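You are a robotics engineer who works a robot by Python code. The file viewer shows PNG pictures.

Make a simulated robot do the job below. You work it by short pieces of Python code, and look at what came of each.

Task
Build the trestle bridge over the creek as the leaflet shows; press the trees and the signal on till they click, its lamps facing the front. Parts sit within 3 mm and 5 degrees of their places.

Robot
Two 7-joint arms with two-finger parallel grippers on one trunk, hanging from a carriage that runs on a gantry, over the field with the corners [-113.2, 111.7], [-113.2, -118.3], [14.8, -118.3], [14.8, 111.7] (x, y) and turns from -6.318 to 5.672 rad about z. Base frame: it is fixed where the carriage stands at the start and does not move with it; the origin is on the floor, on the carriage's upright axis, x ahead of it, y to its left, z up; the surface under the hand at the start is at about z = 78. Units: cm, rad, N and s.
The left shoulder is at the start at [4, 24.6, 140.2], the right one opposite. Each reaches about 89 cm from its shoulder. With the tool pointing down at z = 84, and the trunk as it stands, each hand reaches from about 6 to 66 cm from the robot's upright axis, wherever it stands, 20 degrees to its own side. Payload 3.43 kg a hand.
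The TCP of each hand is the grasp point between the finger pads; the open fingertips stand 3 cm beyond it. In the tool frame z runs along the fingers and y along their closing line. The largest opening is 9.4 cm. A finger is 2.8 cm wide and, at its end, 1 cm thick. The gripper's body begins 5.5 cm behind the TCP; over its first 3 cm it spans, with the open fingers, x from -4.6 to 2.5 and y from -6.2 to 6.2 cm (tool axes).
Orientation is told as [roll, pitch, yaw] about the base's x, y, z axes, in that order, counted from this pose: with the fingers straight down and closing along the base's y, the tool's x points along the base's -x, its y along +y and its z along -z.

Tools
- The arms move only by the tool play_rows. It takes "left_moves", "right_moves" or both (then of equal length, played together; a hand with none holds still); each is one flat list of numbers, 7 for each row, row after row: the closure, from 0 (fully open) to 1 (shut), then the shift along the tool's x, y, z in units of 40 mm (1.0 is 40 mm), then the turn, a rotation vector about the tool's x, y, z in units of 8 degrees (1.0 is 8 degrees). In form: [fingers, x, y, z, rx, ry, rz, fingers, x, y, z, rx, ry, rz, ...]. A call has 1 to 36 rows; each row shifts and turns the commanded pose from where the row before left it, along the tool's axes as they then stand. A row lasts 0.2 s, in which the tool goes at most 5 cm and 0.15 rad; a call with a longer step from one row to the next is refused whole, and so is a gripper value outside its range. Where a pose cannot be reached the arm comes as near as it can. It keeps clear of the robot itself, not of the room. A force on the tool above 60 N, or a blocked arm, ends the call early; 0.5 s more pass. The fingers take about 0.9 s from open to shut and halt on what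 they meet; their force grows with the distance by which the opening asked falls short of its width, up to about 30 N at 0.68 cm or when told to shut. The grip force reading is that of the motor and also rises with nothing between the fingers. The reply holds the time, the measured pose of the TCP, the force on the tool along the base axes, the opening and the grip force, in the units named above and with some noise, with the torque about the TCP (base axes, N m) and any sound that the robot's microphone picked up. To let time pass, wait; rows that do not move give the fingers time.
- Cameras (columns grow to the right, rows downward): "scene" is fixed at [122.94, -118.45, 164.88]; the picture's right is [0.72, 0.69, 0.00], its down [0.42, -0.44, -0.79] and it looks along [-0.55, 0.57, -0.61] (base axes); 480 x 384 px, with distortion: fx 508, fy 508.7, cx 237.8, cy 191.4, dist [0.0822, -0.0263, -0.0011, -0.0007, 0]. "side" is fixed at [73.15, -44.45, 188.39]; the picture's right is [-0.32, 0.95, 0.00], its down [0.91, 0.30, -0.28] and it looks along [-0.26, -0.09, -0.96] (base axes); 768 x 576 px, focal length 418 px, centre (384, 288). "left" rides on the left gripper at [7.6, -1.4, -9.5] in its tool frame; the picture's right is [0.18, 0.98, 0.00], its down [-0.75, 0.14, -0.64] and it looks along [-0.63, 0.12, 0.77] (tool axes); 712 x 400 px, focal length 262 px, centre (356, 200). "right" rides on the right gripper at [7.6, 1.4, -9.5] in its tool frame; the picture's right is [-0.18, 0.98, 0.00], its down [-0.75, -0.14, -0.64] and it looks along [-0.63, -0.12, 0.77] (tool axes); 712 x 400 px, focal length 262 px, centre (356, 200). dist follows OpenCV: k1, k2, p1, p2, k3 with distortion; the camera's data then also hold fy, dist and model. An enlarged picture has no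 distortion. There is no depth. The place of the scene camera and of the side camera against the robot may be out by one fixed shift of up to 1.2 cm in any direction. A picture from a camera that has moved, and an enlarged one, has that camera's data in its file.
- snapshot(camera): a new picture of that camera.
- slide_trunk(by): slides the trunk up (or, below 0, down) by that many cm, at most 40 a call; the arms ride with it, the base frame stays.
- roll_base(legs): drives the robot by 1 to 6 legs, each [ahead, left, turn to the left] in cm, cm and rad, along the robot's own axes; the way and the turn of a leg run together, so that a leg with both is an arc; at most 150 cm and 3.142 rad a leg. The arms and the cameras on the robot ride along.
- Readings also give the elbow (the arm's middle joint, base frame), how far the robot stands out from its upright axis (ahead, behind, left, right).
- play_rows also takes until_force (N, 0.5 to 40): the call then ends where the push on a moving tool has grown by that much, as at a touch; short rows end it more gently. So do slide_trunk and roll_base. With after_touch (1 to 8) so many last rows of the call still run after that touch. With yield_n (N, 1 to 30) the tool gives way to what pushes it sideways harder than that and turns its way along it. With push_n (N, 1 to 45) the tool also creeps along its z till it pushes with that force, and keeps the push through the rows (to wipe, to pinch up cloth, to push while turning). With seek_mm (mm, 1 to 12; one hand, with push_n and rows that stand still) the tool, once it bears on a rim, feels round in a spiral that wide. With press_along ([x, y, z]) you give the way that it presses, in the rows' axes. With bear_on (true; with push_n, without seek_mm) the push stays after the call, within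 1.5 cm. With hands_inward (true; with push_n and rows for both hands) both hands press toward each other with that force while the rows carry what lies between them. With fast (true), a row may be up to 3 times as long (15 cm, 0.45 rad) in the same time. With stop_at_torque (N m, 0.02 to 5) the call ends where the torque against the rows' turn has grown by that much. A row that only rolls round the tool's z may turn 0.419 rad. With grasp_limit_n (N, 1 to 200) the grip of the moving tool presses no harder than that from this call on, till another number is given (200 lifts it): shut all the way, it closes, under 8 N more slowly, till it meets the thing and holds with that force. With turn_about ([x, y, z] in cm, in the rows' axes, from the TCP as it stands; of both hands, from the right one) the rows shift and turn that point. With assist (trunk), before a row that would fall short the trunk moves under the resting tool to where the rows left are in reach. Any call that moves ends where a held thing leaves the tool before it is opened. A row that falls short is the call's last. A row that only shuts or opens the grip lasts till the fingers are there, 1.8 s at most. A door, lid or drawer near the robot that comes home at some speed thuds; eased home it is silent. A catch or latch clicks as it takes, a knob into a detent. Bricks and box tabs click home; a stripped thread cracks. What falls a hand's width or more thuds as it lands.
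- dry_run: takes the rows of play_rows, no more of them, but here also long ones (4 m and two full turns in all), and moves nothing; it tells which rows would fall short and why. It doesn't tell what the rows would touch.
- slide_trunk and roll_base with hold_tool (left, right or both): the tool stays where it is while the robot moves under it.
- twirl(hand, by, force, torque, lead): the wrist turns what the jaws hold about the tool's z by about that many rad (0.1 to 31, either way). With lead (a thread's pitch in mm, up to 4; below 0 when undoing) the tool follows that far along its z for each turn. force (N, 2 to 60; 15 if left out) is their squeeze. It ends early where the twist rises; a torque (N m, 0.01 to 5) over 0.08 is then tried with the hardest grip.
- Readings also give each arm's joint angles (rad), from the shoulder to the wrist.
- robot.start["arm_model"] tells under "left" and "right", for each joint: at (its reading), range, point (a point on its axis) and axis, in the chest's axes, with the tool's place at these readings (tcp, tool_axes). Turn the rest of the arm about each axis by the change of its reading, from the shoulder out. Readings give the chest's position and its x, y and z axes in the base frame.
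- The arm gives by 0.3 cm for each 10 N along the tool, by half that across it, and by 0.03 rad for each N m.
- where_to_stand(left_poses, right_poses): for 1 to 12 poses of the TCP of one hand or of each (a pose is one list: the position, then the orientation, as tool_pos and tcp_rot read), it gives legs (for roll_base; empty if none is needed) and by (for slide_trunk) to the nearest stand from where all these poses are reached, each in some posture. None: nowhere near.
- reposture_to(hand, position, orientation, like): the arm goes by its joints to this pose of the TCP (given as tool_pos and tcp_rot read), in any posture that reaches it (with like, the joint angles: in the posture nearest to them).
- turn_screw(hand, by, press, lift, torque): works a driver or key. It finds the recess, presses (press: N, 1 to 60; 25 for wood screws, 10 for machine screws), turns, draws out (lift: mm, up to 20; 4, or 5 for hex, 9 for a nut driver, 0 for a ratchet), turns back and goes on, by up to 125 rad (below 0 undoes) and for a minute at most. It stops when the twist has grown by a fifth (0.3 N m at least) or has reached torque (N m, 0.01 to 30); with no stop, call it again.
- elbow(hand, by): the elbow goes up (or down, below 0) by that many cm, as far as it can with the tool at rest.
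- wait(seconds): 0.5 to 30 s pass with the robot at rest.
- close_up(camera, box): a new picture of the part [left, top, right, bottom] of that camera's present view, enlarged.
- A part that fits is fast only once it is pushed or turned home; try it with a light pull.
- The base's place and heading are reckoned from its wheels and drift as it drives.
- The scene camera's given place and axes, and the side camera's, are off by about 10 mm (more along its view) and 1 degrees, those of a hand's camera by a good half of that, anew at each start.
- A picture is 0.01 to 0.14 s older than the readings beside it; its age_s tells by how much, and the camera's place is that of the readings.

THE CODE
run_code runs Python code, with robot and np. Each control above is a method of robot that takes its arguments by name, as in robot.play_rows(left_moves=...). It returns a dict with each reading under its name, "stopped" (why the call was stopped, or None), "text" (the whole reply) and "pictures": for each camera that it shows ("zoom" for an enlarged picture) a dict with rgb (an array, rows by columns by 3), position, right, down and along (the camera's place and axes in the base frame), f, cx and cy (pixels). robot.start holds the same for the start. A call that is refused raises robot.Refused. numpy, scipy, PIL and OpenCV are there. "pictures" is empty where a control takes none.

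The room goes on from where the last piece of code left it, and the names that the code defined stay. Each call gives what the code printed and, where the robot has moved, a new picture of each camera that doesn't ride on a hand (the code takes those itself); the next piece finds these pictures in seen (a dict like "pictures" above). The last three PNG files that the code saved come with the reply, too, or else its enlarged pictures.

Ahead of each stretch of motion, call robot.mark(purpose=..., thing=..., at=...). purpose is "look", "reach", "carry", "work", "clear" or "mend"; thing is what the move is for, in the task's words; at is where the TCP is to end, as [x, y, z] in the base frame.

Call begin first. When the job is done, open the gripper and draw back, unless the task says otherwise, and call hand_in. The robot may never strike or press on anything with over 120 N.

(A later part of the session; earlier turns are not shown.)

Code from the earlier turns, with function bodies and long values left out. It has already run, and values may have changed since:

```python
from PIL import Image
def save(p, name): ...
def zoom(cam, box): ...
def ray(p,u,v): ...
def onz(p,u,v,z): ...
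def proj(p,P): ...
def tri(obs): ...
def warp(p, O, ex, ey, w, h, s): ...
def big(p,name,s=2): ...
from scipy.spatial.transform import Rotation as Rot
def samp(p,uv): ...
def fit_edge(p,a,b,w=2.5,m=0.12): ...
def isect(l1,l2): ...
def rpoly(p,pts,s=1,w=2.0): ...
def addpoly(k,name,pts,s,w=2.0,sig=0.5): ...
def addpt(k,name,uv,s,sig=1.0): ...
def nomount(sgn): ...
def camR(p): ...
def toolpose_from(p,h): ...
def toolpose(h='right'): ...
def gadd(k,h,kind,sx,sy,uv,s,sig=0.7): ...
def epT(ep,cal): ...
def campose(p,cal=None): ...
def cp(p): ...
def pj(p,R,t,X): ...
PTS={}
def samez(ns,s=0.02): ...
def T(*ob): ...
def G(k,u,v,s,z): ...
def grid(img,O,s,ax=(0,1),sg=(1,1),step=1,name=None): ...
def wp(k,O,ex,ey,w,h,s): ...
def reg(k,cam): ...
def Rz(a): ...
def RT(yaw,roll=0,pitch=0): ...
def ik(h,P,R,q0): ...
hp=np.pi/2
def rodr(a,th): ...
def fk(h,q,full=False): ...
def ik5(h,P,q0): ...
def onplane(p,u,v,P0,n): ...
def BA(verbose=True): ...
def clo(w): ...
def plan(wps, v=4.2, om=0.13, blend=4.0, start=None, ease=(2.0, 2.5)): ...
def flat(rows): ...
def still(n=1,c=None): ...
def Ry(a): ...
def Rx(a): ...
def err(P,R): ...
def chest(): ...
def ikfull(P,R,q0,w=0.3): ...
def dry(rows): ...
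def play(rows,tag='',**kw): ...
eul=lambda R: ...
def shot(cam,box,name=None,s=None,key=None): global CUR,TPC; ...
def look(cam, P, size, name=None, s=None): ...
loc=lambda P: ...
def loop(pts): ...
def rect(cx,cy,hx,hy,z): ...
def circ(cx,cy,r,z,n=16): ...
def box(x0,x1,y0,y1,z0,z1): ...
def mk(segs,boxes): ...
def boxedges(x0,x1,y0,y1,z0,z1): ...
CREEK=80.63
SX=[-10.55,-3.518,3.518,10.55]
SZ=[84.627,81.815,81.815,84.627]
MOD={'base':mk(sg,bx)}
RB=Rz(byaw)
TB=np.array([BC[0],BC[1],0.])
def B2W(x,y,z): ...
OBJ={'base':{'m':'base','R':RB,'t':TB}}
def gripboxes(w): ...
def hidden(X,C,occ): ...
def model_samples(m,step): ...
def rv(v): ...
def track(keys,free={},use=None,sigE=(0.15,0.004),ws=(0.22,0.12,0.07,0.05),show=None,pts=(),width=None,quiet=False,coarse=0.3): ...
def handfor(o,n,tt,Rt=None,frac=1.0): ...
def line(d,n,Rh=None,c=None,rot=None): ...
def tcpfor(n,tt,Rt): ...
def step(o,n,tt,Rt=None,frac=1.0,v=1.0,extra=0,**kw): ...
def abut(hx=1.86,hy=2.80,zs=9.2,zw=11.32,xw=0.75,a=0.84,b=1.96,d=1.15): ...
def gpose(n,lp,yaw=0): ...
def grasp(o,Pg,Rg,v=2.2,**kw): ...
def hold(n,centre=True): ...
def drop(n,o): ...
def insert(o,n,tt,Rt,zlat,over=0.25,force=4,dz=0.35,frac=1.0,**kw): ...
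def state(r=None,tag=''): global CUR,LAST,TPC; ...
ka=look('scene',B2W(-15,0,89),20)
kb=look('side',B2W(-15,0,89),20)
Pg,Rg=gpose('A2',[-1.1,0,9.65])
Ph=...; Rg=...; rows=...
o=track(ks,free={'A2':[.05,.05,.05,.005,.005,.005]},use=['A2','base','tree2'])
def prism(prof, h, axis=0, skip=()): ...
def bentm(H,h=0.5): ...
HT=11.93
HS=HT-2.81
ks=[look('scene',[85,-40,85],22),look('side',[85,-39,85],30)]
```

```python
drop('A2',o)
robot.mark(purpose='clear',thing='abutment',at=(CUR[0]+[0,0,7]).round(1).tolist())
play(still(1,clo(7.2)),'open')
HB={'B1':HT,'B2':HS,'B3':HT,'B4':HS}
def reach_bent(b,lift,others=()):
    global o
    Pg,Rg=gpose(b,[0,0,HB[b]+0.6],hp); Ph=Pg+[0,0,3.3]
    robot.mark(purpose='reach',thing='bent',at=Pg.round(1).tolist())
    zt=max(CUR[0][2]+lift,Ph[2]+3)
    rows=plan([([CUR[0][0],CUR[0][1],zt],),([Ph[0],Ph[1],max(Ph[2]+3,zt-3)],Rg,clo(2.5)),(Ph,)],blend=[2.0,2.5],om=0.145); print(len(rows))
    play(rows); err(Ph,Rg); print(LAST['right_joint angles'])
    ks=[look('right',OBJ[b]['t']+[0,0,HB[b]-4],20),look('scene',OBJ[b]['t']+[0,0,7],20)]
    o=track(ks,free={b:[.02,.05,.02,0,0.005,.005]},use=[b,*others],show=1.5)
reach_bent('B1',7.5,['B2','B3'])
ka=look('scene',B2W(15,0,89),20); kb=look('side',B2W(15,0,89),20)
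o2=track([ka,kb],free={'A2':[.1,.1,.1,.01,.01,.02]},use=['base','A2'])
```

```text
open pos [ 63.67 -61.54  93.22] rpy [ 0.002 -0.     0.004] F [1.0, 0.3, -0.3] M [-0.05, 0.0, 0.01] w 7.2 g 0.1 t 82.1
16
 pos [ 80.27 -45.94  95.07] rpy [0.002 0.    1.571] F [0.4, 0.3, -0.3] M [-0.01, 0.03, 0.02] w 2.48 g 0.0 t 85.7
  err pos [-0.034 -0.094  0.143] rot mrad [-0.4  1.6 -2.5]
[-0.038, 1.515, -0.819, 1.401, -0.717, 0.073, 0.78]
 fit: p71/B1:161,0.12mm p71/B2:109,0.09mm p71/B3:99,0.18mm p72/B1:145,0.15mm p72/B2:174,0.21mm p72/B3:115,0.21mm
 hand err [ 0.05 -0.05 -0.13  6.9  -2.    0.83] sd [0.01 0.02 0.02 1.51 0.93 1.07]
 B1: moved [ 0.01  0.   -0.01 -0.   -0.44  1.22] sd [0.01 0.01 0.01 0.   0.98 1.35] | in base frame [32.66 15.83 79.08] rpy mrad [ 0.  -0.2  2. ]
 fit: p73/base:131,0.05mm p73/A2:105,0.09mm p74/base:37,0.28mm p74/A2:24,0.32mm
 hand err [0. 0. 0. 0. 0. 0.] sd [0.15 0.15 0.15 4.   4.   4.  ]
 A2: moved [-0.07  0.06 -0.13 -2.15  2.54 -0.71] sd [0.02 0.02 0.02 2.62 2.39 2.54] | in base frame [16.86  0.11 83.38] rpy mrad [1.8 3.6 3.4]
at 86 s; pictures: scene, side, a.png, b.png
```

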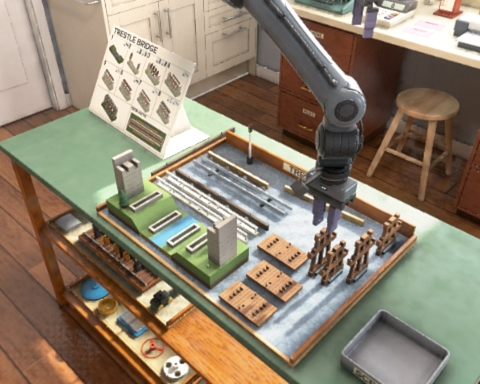

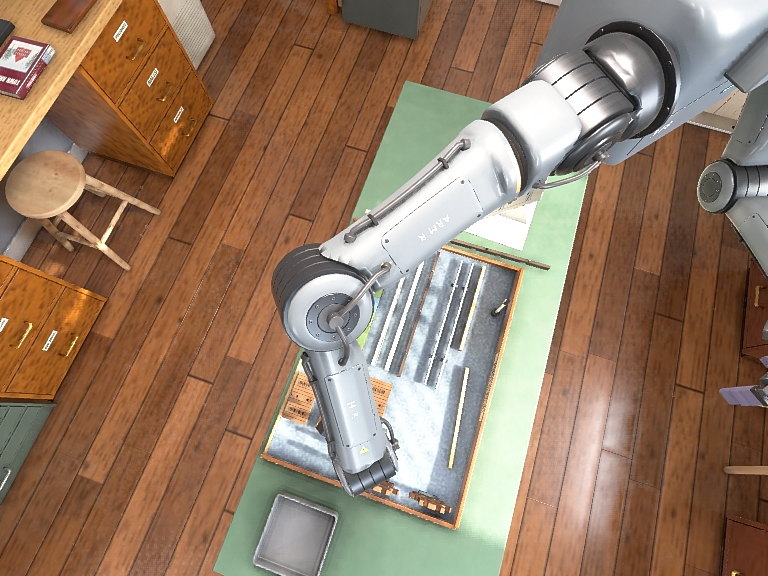

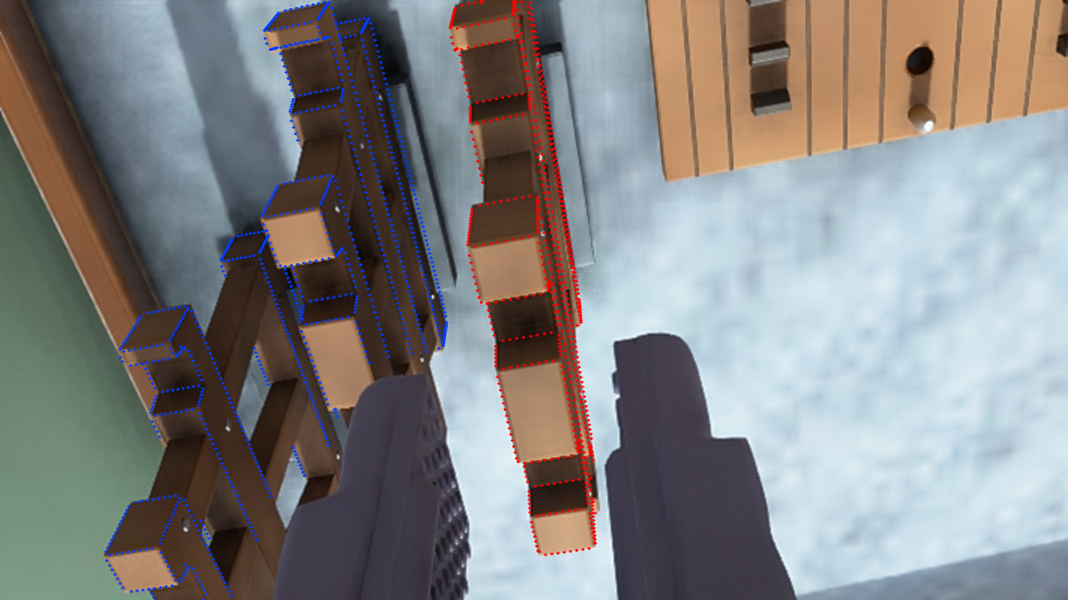

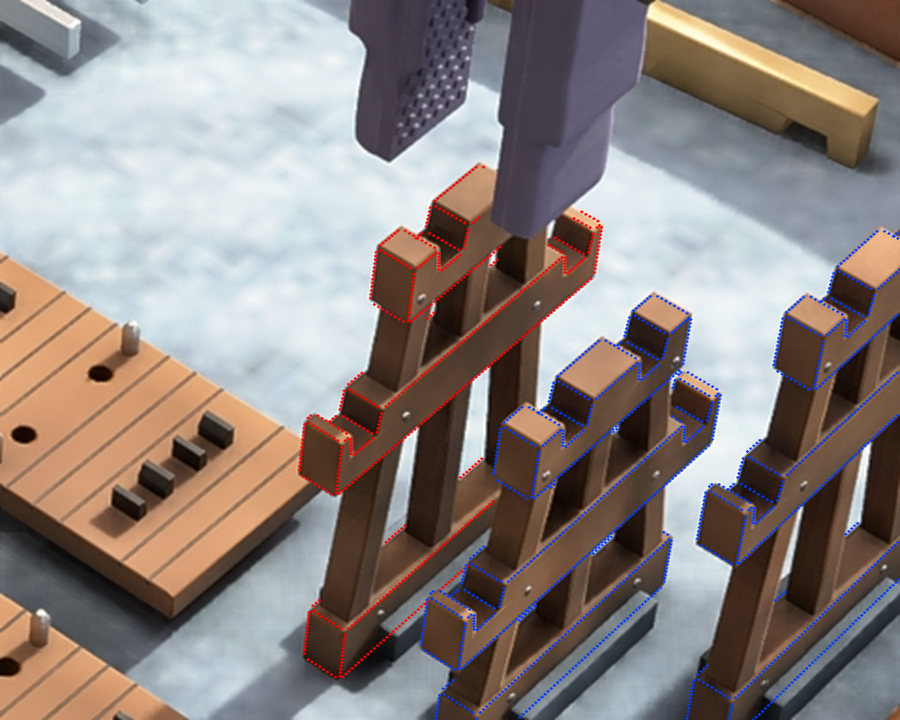

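```python
OBJ['A2']={'m':'abut','R':RB.copy(),'t':B2W(16.92,0.03,83.46)}
o2=track([ka],free={'A2':[.1,.1,0,0,0,.02]},use=['base','A2'])
def carry_bent(b,i,via_dx=2.0):
    global o,Ph,Rg
    Pg,Rg=gpose(b,[0,0,HB[b]+0.6],hp)
    grasp(o,Pg,Rg,v=1.8); hold(b)
    ks=[look('right',CUR[0]+[0,0,-5],18),look('scene',CUR[0]+[0,0,-5],20)]
    o=track(ks,free={b:[.03,.15,.15,.01,.01,.01]},use=[b],show=1.3); print(OBJ[b]['t'])
    if abs(LAST['right_grip_width']-0.98)>0.15: print('odd width'); return
    Ph,Rg=tcpfor(b,B2W(SX[i],0,SZ[i]+0.8),RB); dz=Ph[2]-(SZ[i]+0.8)
    robot.mark(purpose='carry',thing='bent',at=(Ph-[0,0,2]).round(1).tolist())
    rows=plan([(CUR[0]+[0,0,8.3],),([Ph[0]+via_dx,-48.5,87.6+dz],Rg),([Ph[0],Ph[1],max(85.8,SZ[i]+2.6)+dz],),(Ph,)],blend=[4,4,1.6]); print(len(rows))
    play(rows); err(Ph,Rg); print(LAST['right_joint angles'])
    see_bent(b,i,1.6)
def see_bent(b,i,show=None):
    global o
    ks=[look('right',B2W(SX[i],-1,SZ[i]+3),24),look('scene',B2W(SX[i],0,SZ[i]+4),20)]
    o=track(ks,free={b:[.02,.05,.05,.005,.005,.005]},use=[n for n in OBJ if n=='base' or n==b or (abs(OBJ[n]['t'][1]-TB[1])<6 and not OBJ[n].get('held') and n[:4]!='tree')],show=show)
carry_bent('B1',1)
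```

```text
fit: p73/base:131,0.05mm p73/A2:122,0.10mm
 hand err [0. 0. 0. 0. 0. 0.] sd [0.15 0.15 0.15 4.   4.   4.  ]
 A2: moved [ 0.05 -0.01  0.   -0.    0.    3.27] sd [0.01 0.01 0.   0.   0.   2.53] | in base frame [16.97  0.02 83.46] rpy mrad [-0.   0.   3.3]
grip pos [ 80.12 -45.78  91.79] rpy [-0.004  0.005  1.569] F [-0.7, -0.2, 1.0] M [-0.03, 0.01, 0.05] w 0.93 g 19.1 t 89.8
in hand [-0.005  0.    12.707]
 fit: p75/B1:79,0.09mm p76/B1:118,0.16mm
 hand err [ 0.18 -0.07 -0.03 -0.96 -5.25 -0.07] sd [0.06 0.08 0.1  3.42 2.01 2.95]
 B1: moved [-0.07 -0.02  0.07 -9.69  1.85  2.03] sd [0.01 0.04 0.07 3.75 1.42 2.86] | in base frame [32.7  15.72 79.11] rpy mrad [-10.7  -3.6   4. ]
[ 0.014  0.066 12.639]
16
 pos [ 44.4  -61.67  95.4 ] rpy [ 0.001 -0.004  1.57 ] F [0.4, -0.2, 0.2] M [0.01, 0.0, 0.0] w 0.93 g 19.1 t 93.5
  err pos [0.257 0.098 0.144] rot mrad [-0.7  6.6  5.4]
[-0.435, 1.583, -1.689, 1.99, 0.593, -0.34, 0.672]
 fit: p77/base:205,0.06mm p77/A1:16,0.06mm p77/B1:99,0.15mm p78/base:154,0.08mm p78/A1:27,0.09mm p78/B1:153,0.15mm
 hand err [-0.07 -0.32 -0.08  1.91  1.38 -1.82] sd [0.02 0.02 0.01 1.32 1.21 0.72]
 B1: moved [ 0.04 -0.05  0.04 -2.18 -4.11 -1.09] sd [0.01 0.01 0.01 1.48 1.12 1.95] | in base frame [-3.39 -0.26 82.72] rpy mrad [-0.9  3.9  2.5]
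at 93 s; pictures: scene, side, a.png, b.png
```

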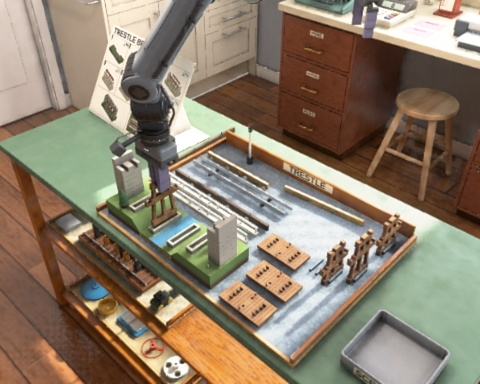

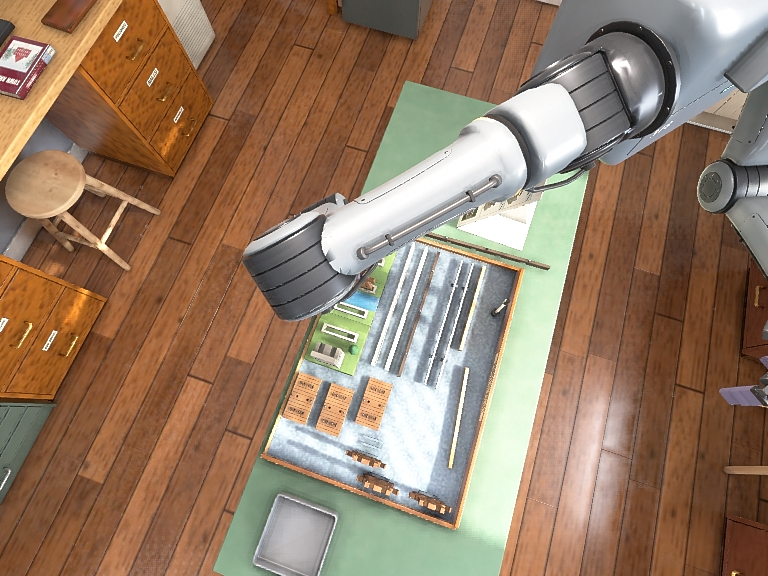

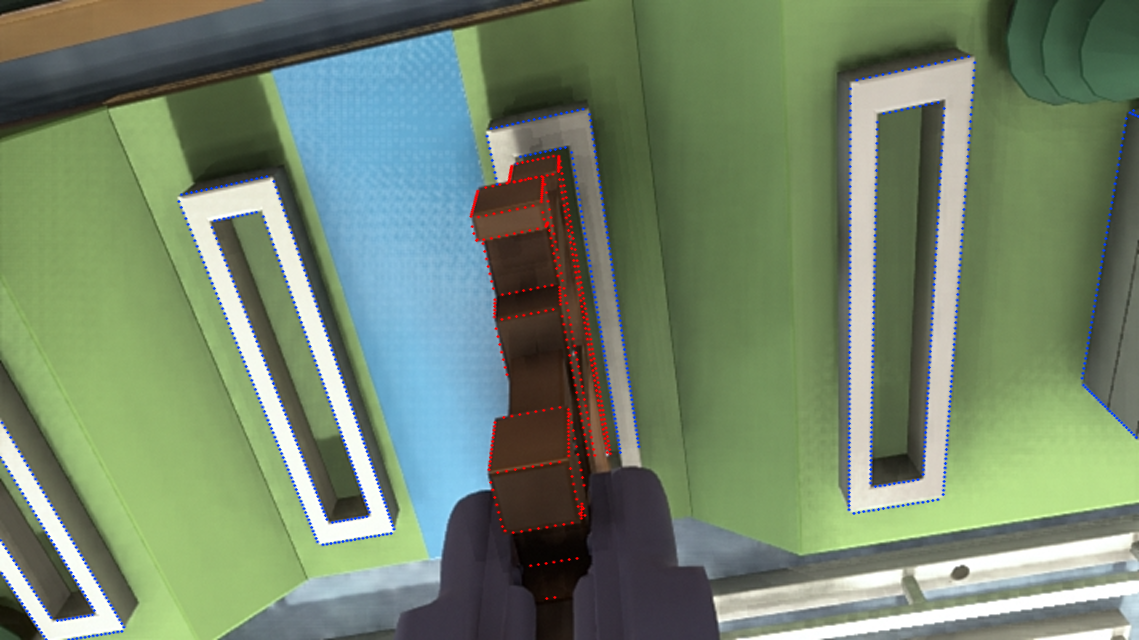

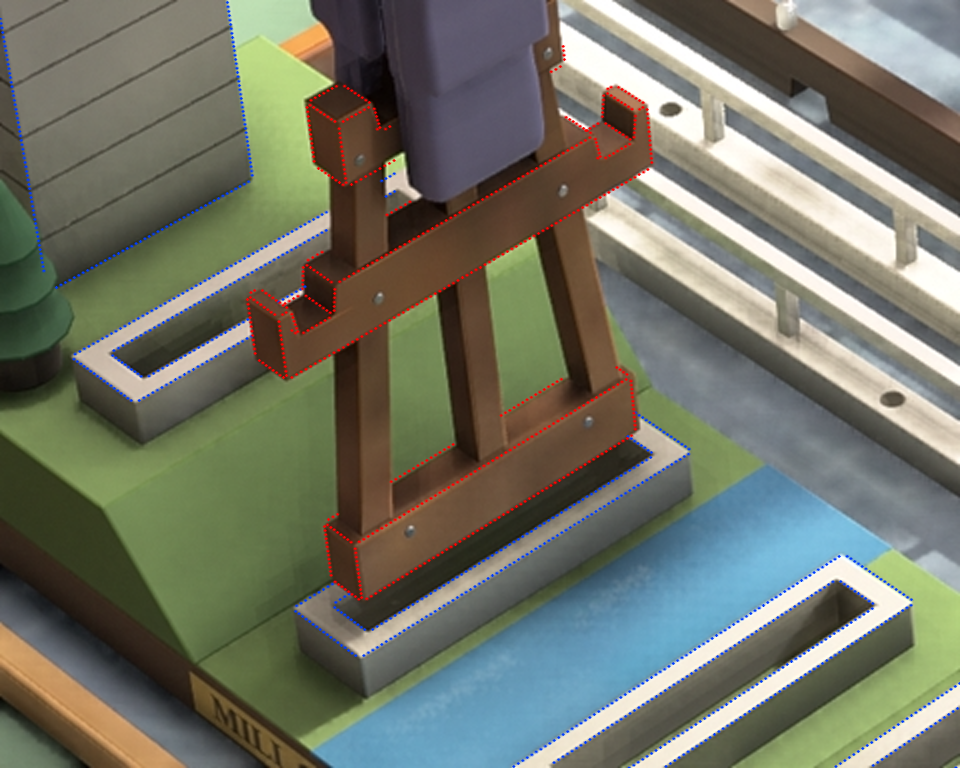

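```python
insert(o,'B1',B2W(SX[1],0,CREEK),RB,SZ[1]+0.4,force=3.5)
see_bent('B1',1,1.4)
```

```text
insert pos [ 44.   -61.57  94.14] rpy [-0.006 -0.01   1.567] F [0.5, 0.0, 0.1] M [0.01, -0.04, 0.0] w 0.93 g 19.1 t 95.0 | stopped in row 5 (right hand): the force on the tool changed by as much as was asked; the commanded pose now l
 fit: p79/base:207,0.07mm p79/A1:15,0.03mm p79/B1:97,0.10mm p80/base:159,0.08mm p80/A1:27,0.09mm p80/B1:144,0.16mm
 hand err [ 0.05 -0.12  0.2   1.18  0.86  1.02] sd [0.02 0.02 0.01 1.39 1.13 0.7 ]
 B1: moved [-0.02  0.12  0.   10.14  1.62  2.01] sd [0.01 0.01 0.01 1.65 1.09 1.93] | in base frame [-3.6   0.22 81.75] rpy mrad [14.2 -1.8  4.8]
at 95 s; pictures: scene, side, a.png, b.png
```

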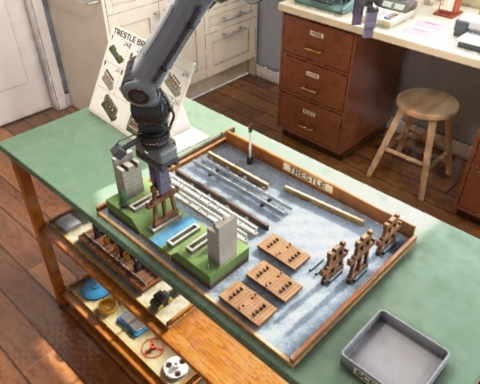

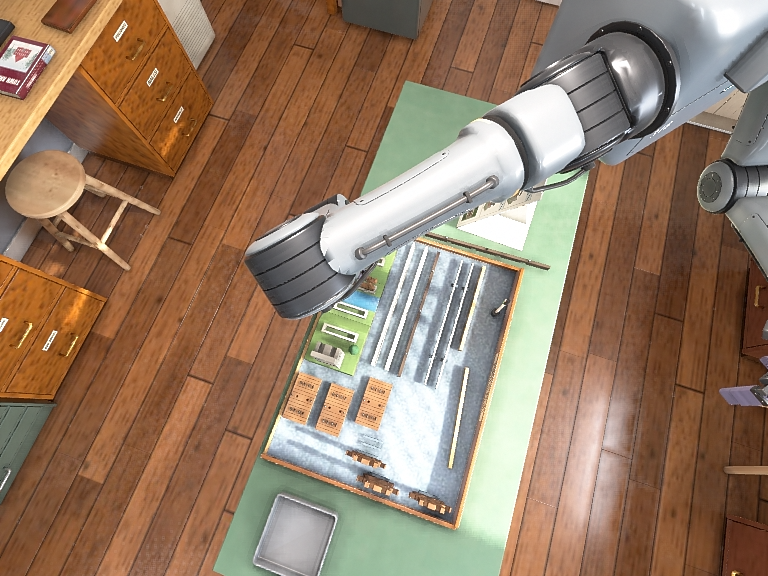

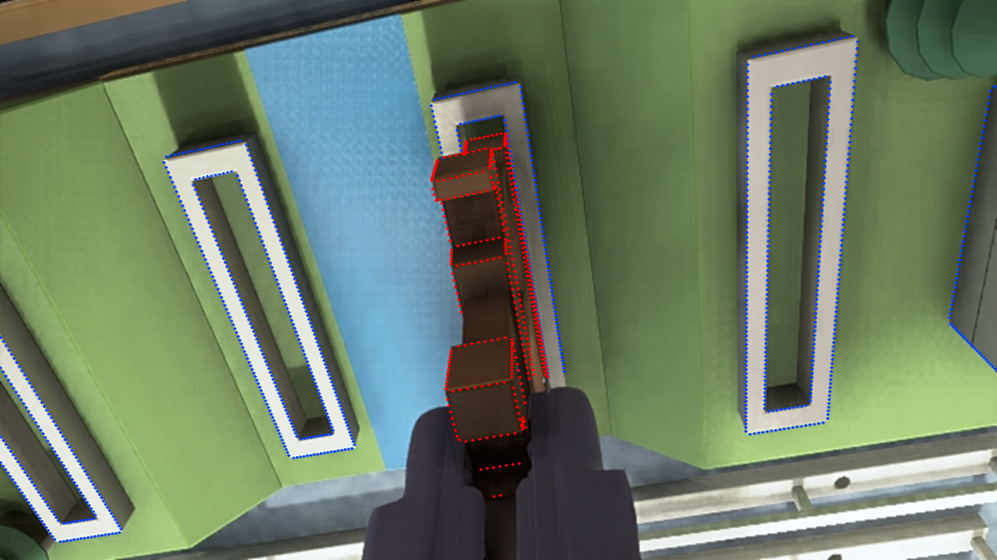

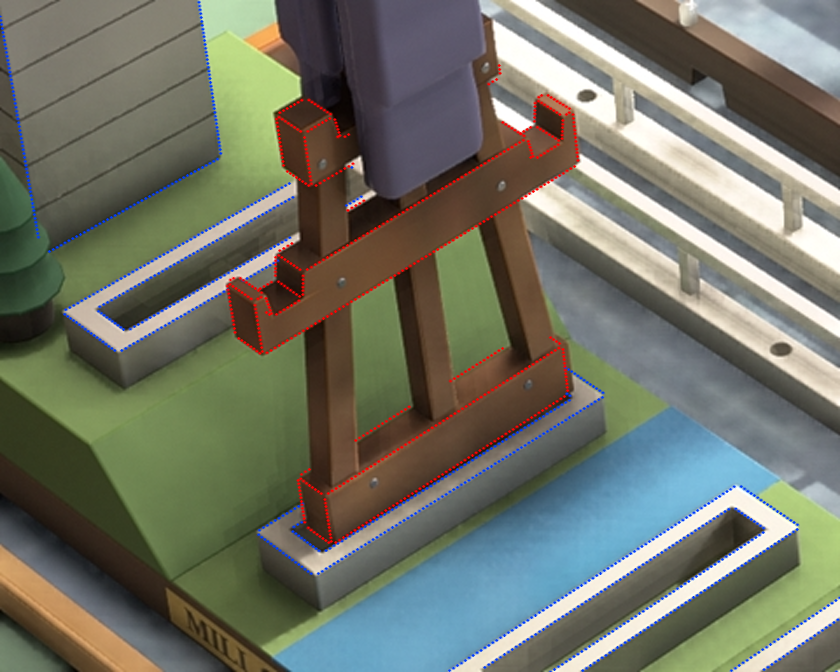

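```python
insert(o,'B1',B2W(SX[1],0,CREEK),RB,81.83,force=3.5,frac=0.7)
see_bent('B1',1,1.4)
```

```text
insert pos [ 44.17 -61.7   93.24] rpy [-0.002  0.007  1.561] F [0.5, 0.5, 1.0] M [-0.03, 0.03, 0.03] w 0.93 g 19.0 t 97.1 | stopped in row 7 (right hand): the force on the tool changed by as much as was asked; the commanded pose now l
 fit: p81/base:207,0.06mm p81/A1:14,0.05mm p81/B1:91,0.12mm p82/base:168,0.08mm p82/A1:27,0.10mm p82/B1:131,0.17mm
 hand err [-0.03 -0.12  0.02  2.19  0.99  0.72] sd [0.02 0.02 0.01 1.48 1.17 0.72]
 B1: moved [ 0.    0.   -0.    0.91 -0.37 -0.3 ] sd [0.01 0.02 0.01 1.81 1.18 2.  ] | in base frame [-3.57 -0.11 80.66] rpy mrad [-0.6  2.  -2.4]
at 97 s; pictures: scene, side, a.png, b.png
```

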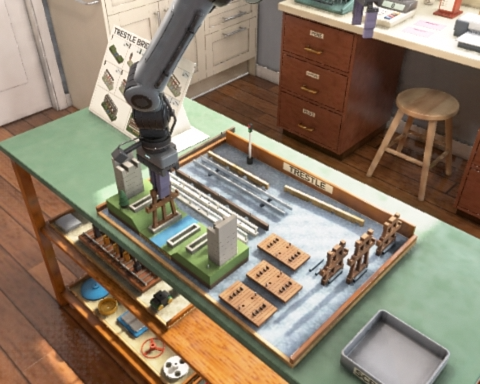

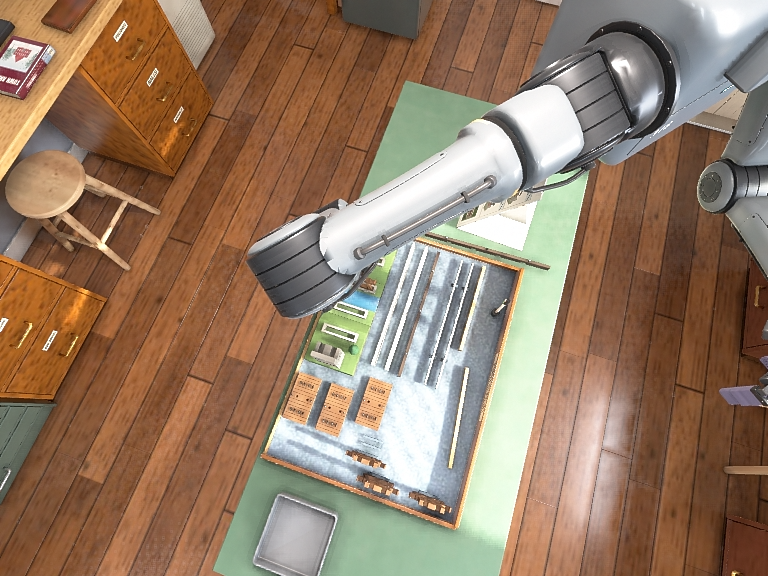

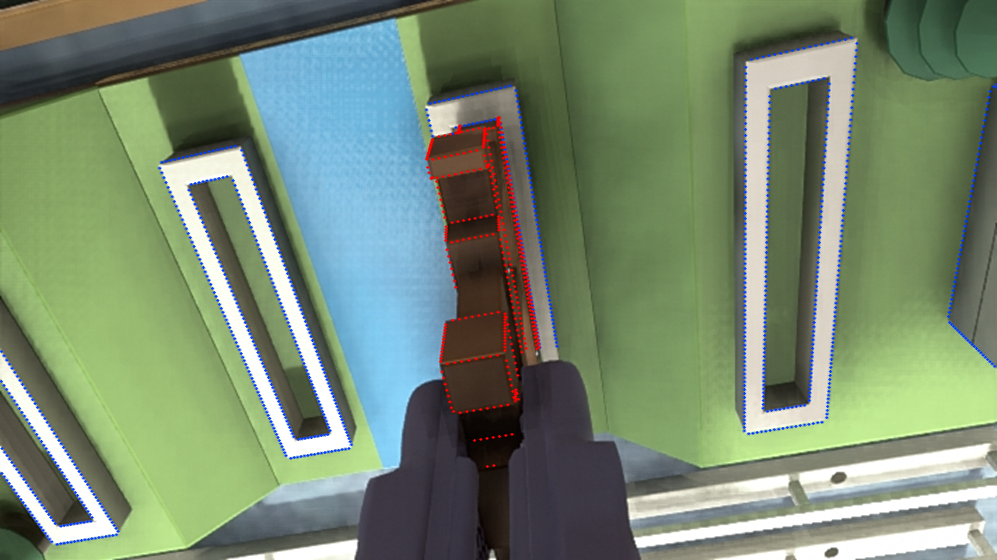

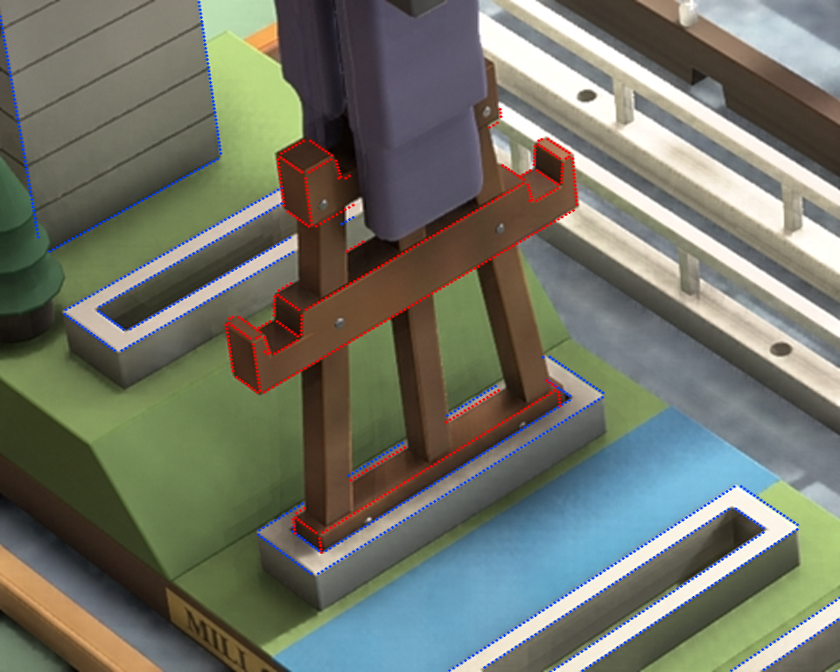

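```python
h0=o['hand']; play(line([0.03,0.09,0.0],1),'nudge'); see_bent('B1',1); print(o['hand'][0]-h0[0],np.round(Rot.from_matrix(o['hand'][1]@h0[1].T).as_rotvec()*1e3,1),LAST['right_joint angles'])
```

```text
nudge pos [ 44.19 -61.67  93.24] rpy [-0.001  0.008  1.561] F [-0.2, -0.1, -0.2] M [-0.04, 0.06, 0.01] w 0.93 g 19.0 t 97.5
 fit: p83/base:207,0.07mm p83/A1:14,0.04mm p83/B1:92,0.12mm p84/base:167,0.08mm p84/A1:27,0.10mm p84/B1:132,0.17mm
 hand err [-0.04 -0.15  0.02  3.29  0.23  0.44] sd [0.02 0.02 0.01 1.49 1.17 0.72]
 B1: moved [-0.01 -0.01  0.   -0.11  0.56  0.26] sd [0.01 0.02 0.01 1.79 1.2  1.98] | in base frame [-3.57 -0.1  80.66] rpy mrad [-0.5  3.2 -2.2]
[0.009 0.006 0.003] [0.2 0.7 0. ] [-0.419, 1.532, -1.669, 1.943, 0.55, -0.361, 0.696]
at 97 s; pictures: scene, side, 458_zoom.png, 460_zoom.png
```

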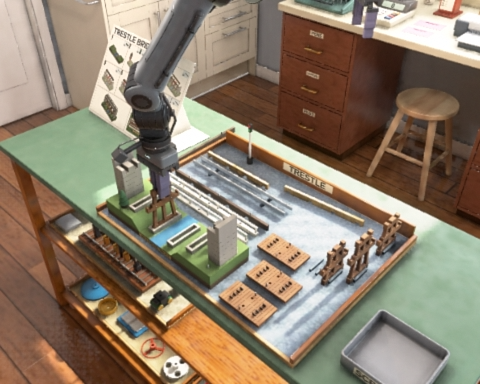

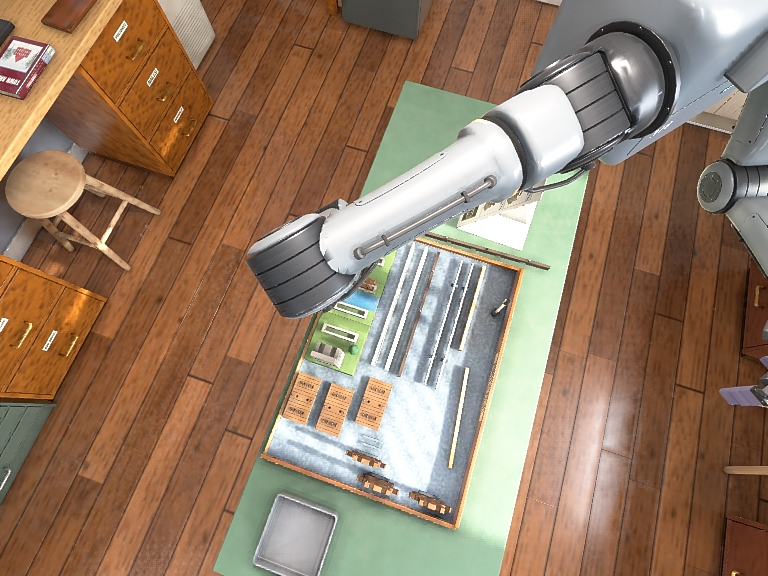

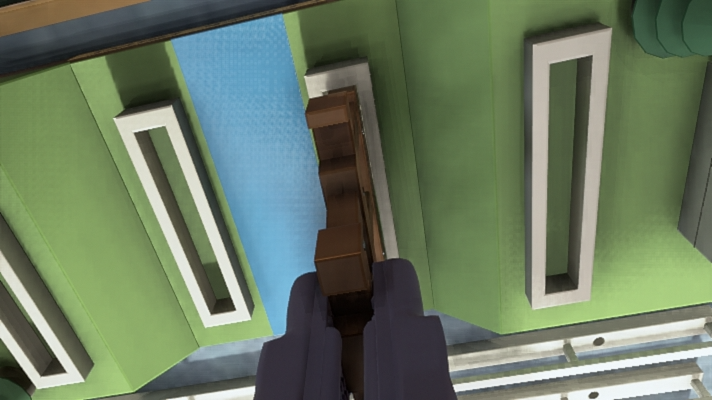

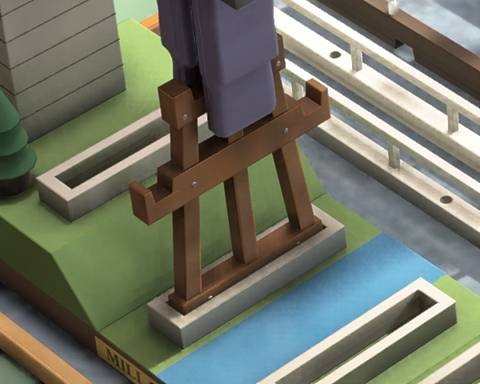

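```python
h0=o['hand']; play(line([0.0,0.04,0.1],1)+still(1),'nudge'); see_bent('B1',1); print(o['hand'][0]-h0[0],np.round(Rot.from_matrix(o['hand'][1]@h0[1].T).as_rotvec()*1e3,1),LAST['right_joint angles'])
Image.fromarray(np.zeros((8,8,3),np.uint8)).save('a.png')
```

```text
nudge pos [ 44.15 -61.58  93.37] rpy [-0.002  0.006  1.563] F [-0.1, -1.4, -0.8] M [-0.09, 0.07, 0.02] w 0.93 g 19.3 t 98.1
 fit: p85/base:208,0.06mm p85/A1:13,0.06mm p85/B1:93,0.11mm p86/base:167,0.08mm p86/A1:27,0.10mm p86/B1:132,0.15mm
 hand err [ 0.02 -0.2  -0.04  2.22 -0.16  0.43] sd [0.02 0.02 0.01 1.49 1.17 0.72]
 B1: moved [-0.03  0.    0.01  0.52  2.66 -1.44] sd [0.01 0.02 0.01 1.76 1.18 2.03] | in base frame [-3.54 -0.04 80.74] rpy mrad [ 1.5  3.9 -2.1]
[0.031 0.042 0.078] [ 1.5 -2.   1.5] [-0.421, 1.534, -1.669, 1.944, 0.557, -0.361, 0.691]
at 98 s; pictures: scene, side, a.png
```

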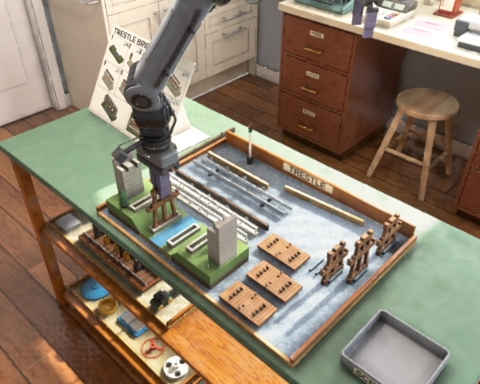

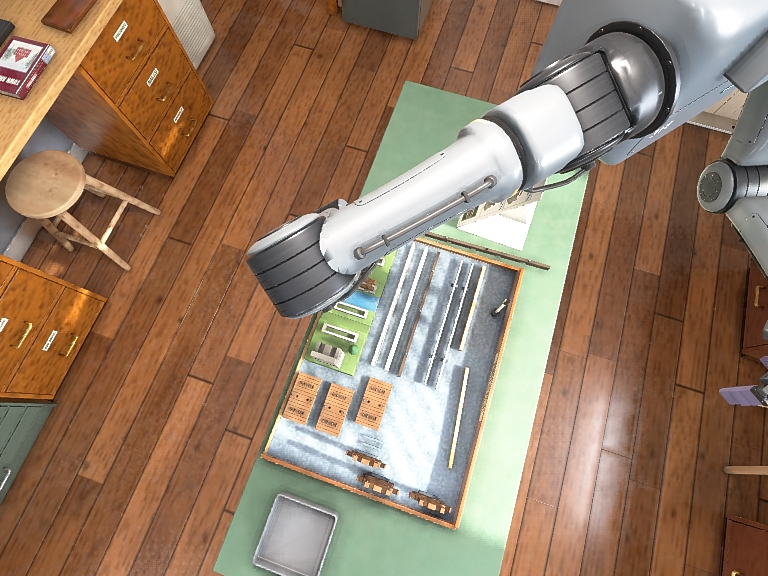

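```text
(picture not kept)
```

```python
def release(n,thing,w,dz=-0.0):
    drop(n,o); robot.mark(purpose='clear',thing=thing,at=(CUR[0]+[0,0,5]).round(1).tolist())
    play(line([0,0,dz],1,c=clo(w)) if dz else still(1,clo(w)),'open')
def check(names,P,size=20,cams=('scene',),sig=[.1,.1,.1,.01,.02,.02],show=None,extra=('base',)):
    ks=[look(c,P,size) for c in cams]
    return track(ks,free={n:sig for n in names},use=[*extra,*names],show=show,coarse=0.15)
release('B1','bent',2.5)
reach_bent('B2',6.5,['B3'])
o2=check(['B1'],B2W(SX[1],0,87),cams=('scene',),sig=[.05,.1,.05,.003,.02,.005])
```

```text
open pos [ 44.34 -61.53  93.38] rpy [-0.004  0.006  1.563] F [0.0, 0.3, -0.3] M [-0.02, -0.01, 0.01] w 2.45 g 0.0 t 98.9
15
 pos [ 84.02 -46.    92.35] rpy [ 0.004 -0.001  1.571] F [-0.4, 0.0, -0.4] M [-0.01, 0.0, -0.04] w 2.45 g 0.0 t 102.2
  err pos [ 0.104 -0.146  0.231] rot mrad [ 1.4  3.7 -0.9]
[0.073, 1.318, -0.728, 1.094, -0.881, 0.049, 0.538]
 fit: p87/B2:156,0.12mm p87/B3:37,0.19mm p88/B2:155,0.15mm p88/B3:177,0.19mm
 hand err [ 0.02 -0.08 -0.19  4.22 -5.19 -0.28] sd [0.02 0.02 0.03 2.47 1.59 1.84]
 B2: moved [ 0.01  0.02  0.   -0.   -1.03  0.85] sd [0.01 0.01 0.01 0.   1.41 1.45] | in base frame [36.28 15.84 79.1 ] rpy mrad [-0.  -1.7  1. ]
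 fit: p89/base:150,0.08mm p89/B1:185,0.20mm
 hand err [0. 0. 0. 0. 0. 0.] sd [0.15 0.15 0.15 4.   4.   4.  ]
 B1: moved [  0.11   0.02  -0.07  -4.66 -13.37   2.53] sd [0.03 0.03 0.03 1.76 1.87 2.37] | in base frame [-3.43 -0.02 80.67] rpy mrad [-3.2 -9.5  0.5]
at 102 s; pictures: scene, side, a.png, b.png
```

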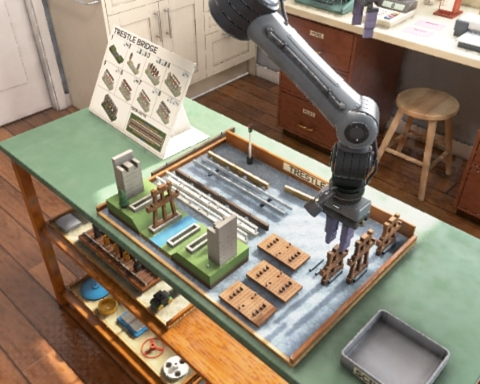

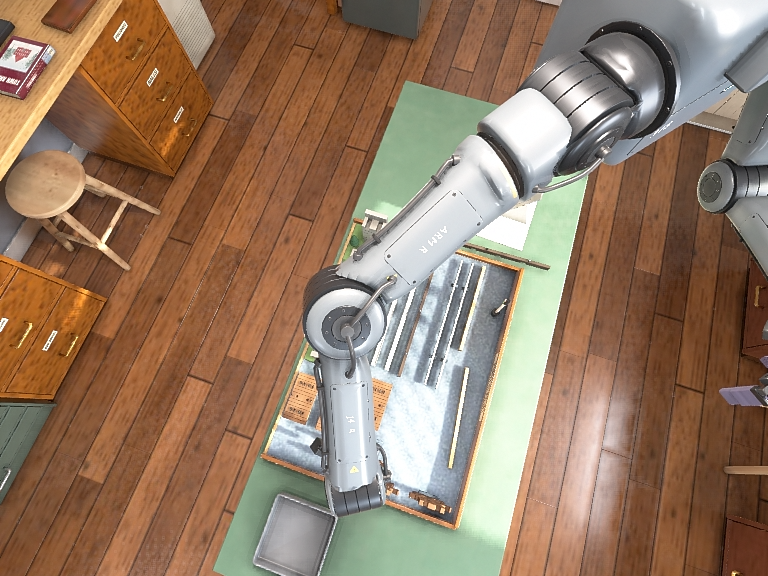

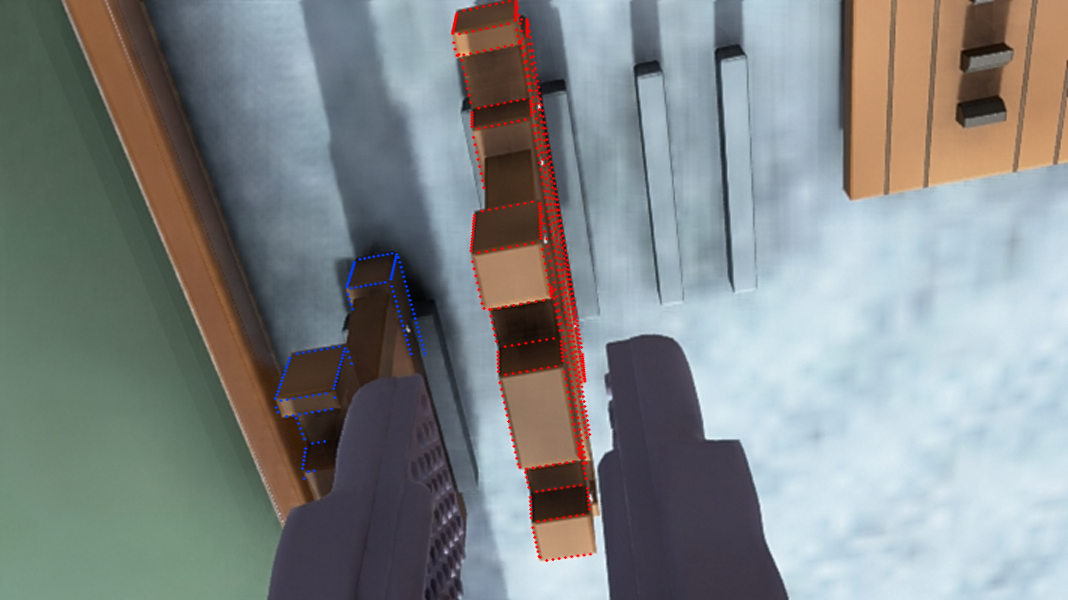

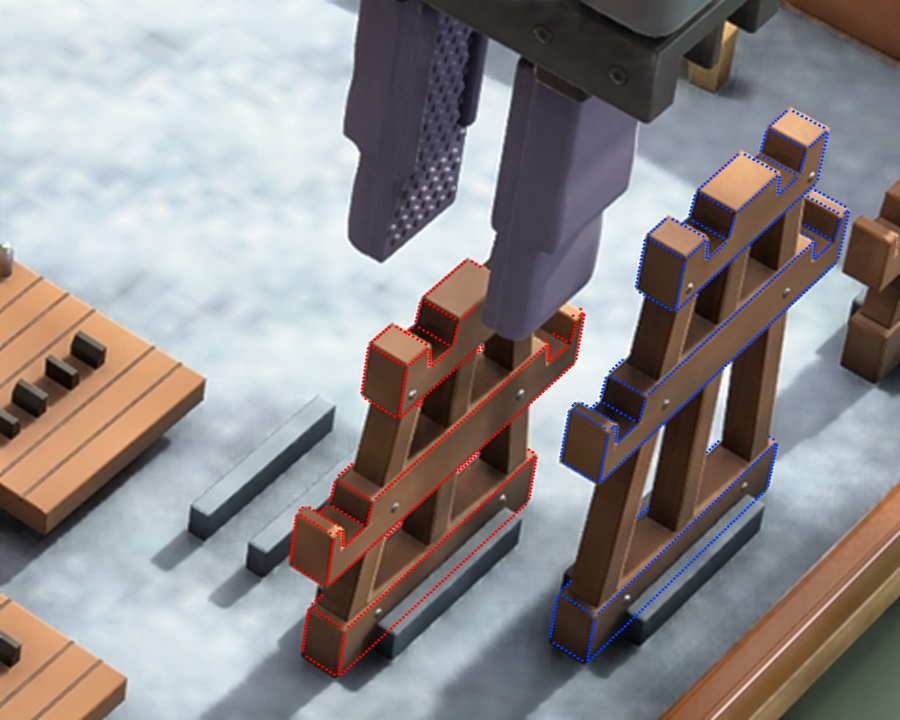

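```python
OBJ['B1']={'m':'bentT','R':RB.copy(),'t':B2W(SX[1],-0.04,80.65)}
def see_bent(b,i,show=None,also=()):
    global o
    ks=[look('right',B2W(SX[i],-1,SZ[i]+3),26),look('scene',B2W(SX[i],0,SZ[i]+4),20)]
    fr={b:[.02,.05,.05,.005,.005,.005]}; fr.update({n:[.05,.05,.03,.003,.01,.005] for n in also})
    o=track(ks,free=fr,use=[n for n in OBJ if n=='base' or n==b or (abs(OBJ[n]['t'][1]-TB[1])<6 and not OBJ[n].get('held') and n[:4]!='tree')],show=show)
carry_bent('B2',0,0.8)
see_bent('B2',0,1.6,['B1'])
```

```text
grip pos [ 83.77 -45.56  88.89] rpy [0.    0.    1.573] F [0.4, 0.0, 0.0] M [-0.02, 0.02, 0.01] w 0.97 g 19.5 t 105.4
in hand [0.264 0.    9.79 ]
 fit: p90/B2:74,0.12mm p91/B2:124,0.14mm
 hand err [ 0.14 -0.17 -0.07 -0.32 -3.98  0.28] sd [0.06 0.09 0.11 3.51 2.44 3.04]
 B2: moved [-0.    0.11  0.08 -6.08  2.13  1.12] sd [0.01 0.03 0.08 4.   1.88 3.05] | in base frame [36.3  15.78 79.11] rpy mrad [-6.4 -3.5  2.4]
[0.157 0.003 9.709]
18
 pos [ 37.2  -61.68  95.11] rpy [ 0.002 -0.005  1.571] F [0.1, 0.3, 0.0] M [0.05, -0.02, 0.0] w 0.96 g 19.2 t 110.0
  err pos [ 0.082 -0.054 -0.023] rot mrad [-1.   2.1 -0.1]
[-0.703, 1.431, -1.538, 2.002, 0.756, -0.429, 0.51]
 fit: p92/base:135,0.08mm p92/A1:141,0.09mm p92/B1:167,0.21mm p92/B2:88,0.12mm p93/base:47,0.17mm p93/A1:82,0.14mm p93/B1:140,0.25mm p93/B2:147,0.15mm
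 hand err [-0.14 -0.18 -0.11 -0.91 -0.06 -2.26] sd [0.01 0.01 0.01 0.91 0.58 0.6 ]
 B2: moved [-0.02 -0.01 -0.02 -0.31  2.26  3.97] sd [0.01 0.01 0.01 1.79 1.58 2.09] | in base frame [-10.65  -0.26  85.28] rpy mrad [-2.2  4.3  1.6]
 fit: p94/base:135,0.08mm p94/A1:142,0.09mm p94/B1:184,0.18mm p94/B2:87,0.11mm p95/base:47,0.17mm p95/A1:82,0.13mm p95/B1:162,0.25mm p95/B2:147,0.15mm
 hand err [-0.14 -0.17 -0.11 -1.62 -0.36 -1.69] sd [0.01 0.01 0.01 1.03 0.85 0.63]
 B2: moved [-0.01 -0.   -0.   -0.19  0.6   0.99] sd [0.01 0.01 0.01 1.81 1.55 2.07] | in base frame [-10.65  -0.26  85.27] rpy mrad [-3.1  4.6  3.2]
 B1: moved [-0.01  0.    0.02 -4.43  1.2  -3.84] sd [0.01 0.01 0.01 1.35 1.39 1.54] | in base frame [-3.52 -0.04 80.67] rpy mrad [-4.4  1.2 -3.8]
at 110 s; pictures: scene, side, a.png, b.png
```

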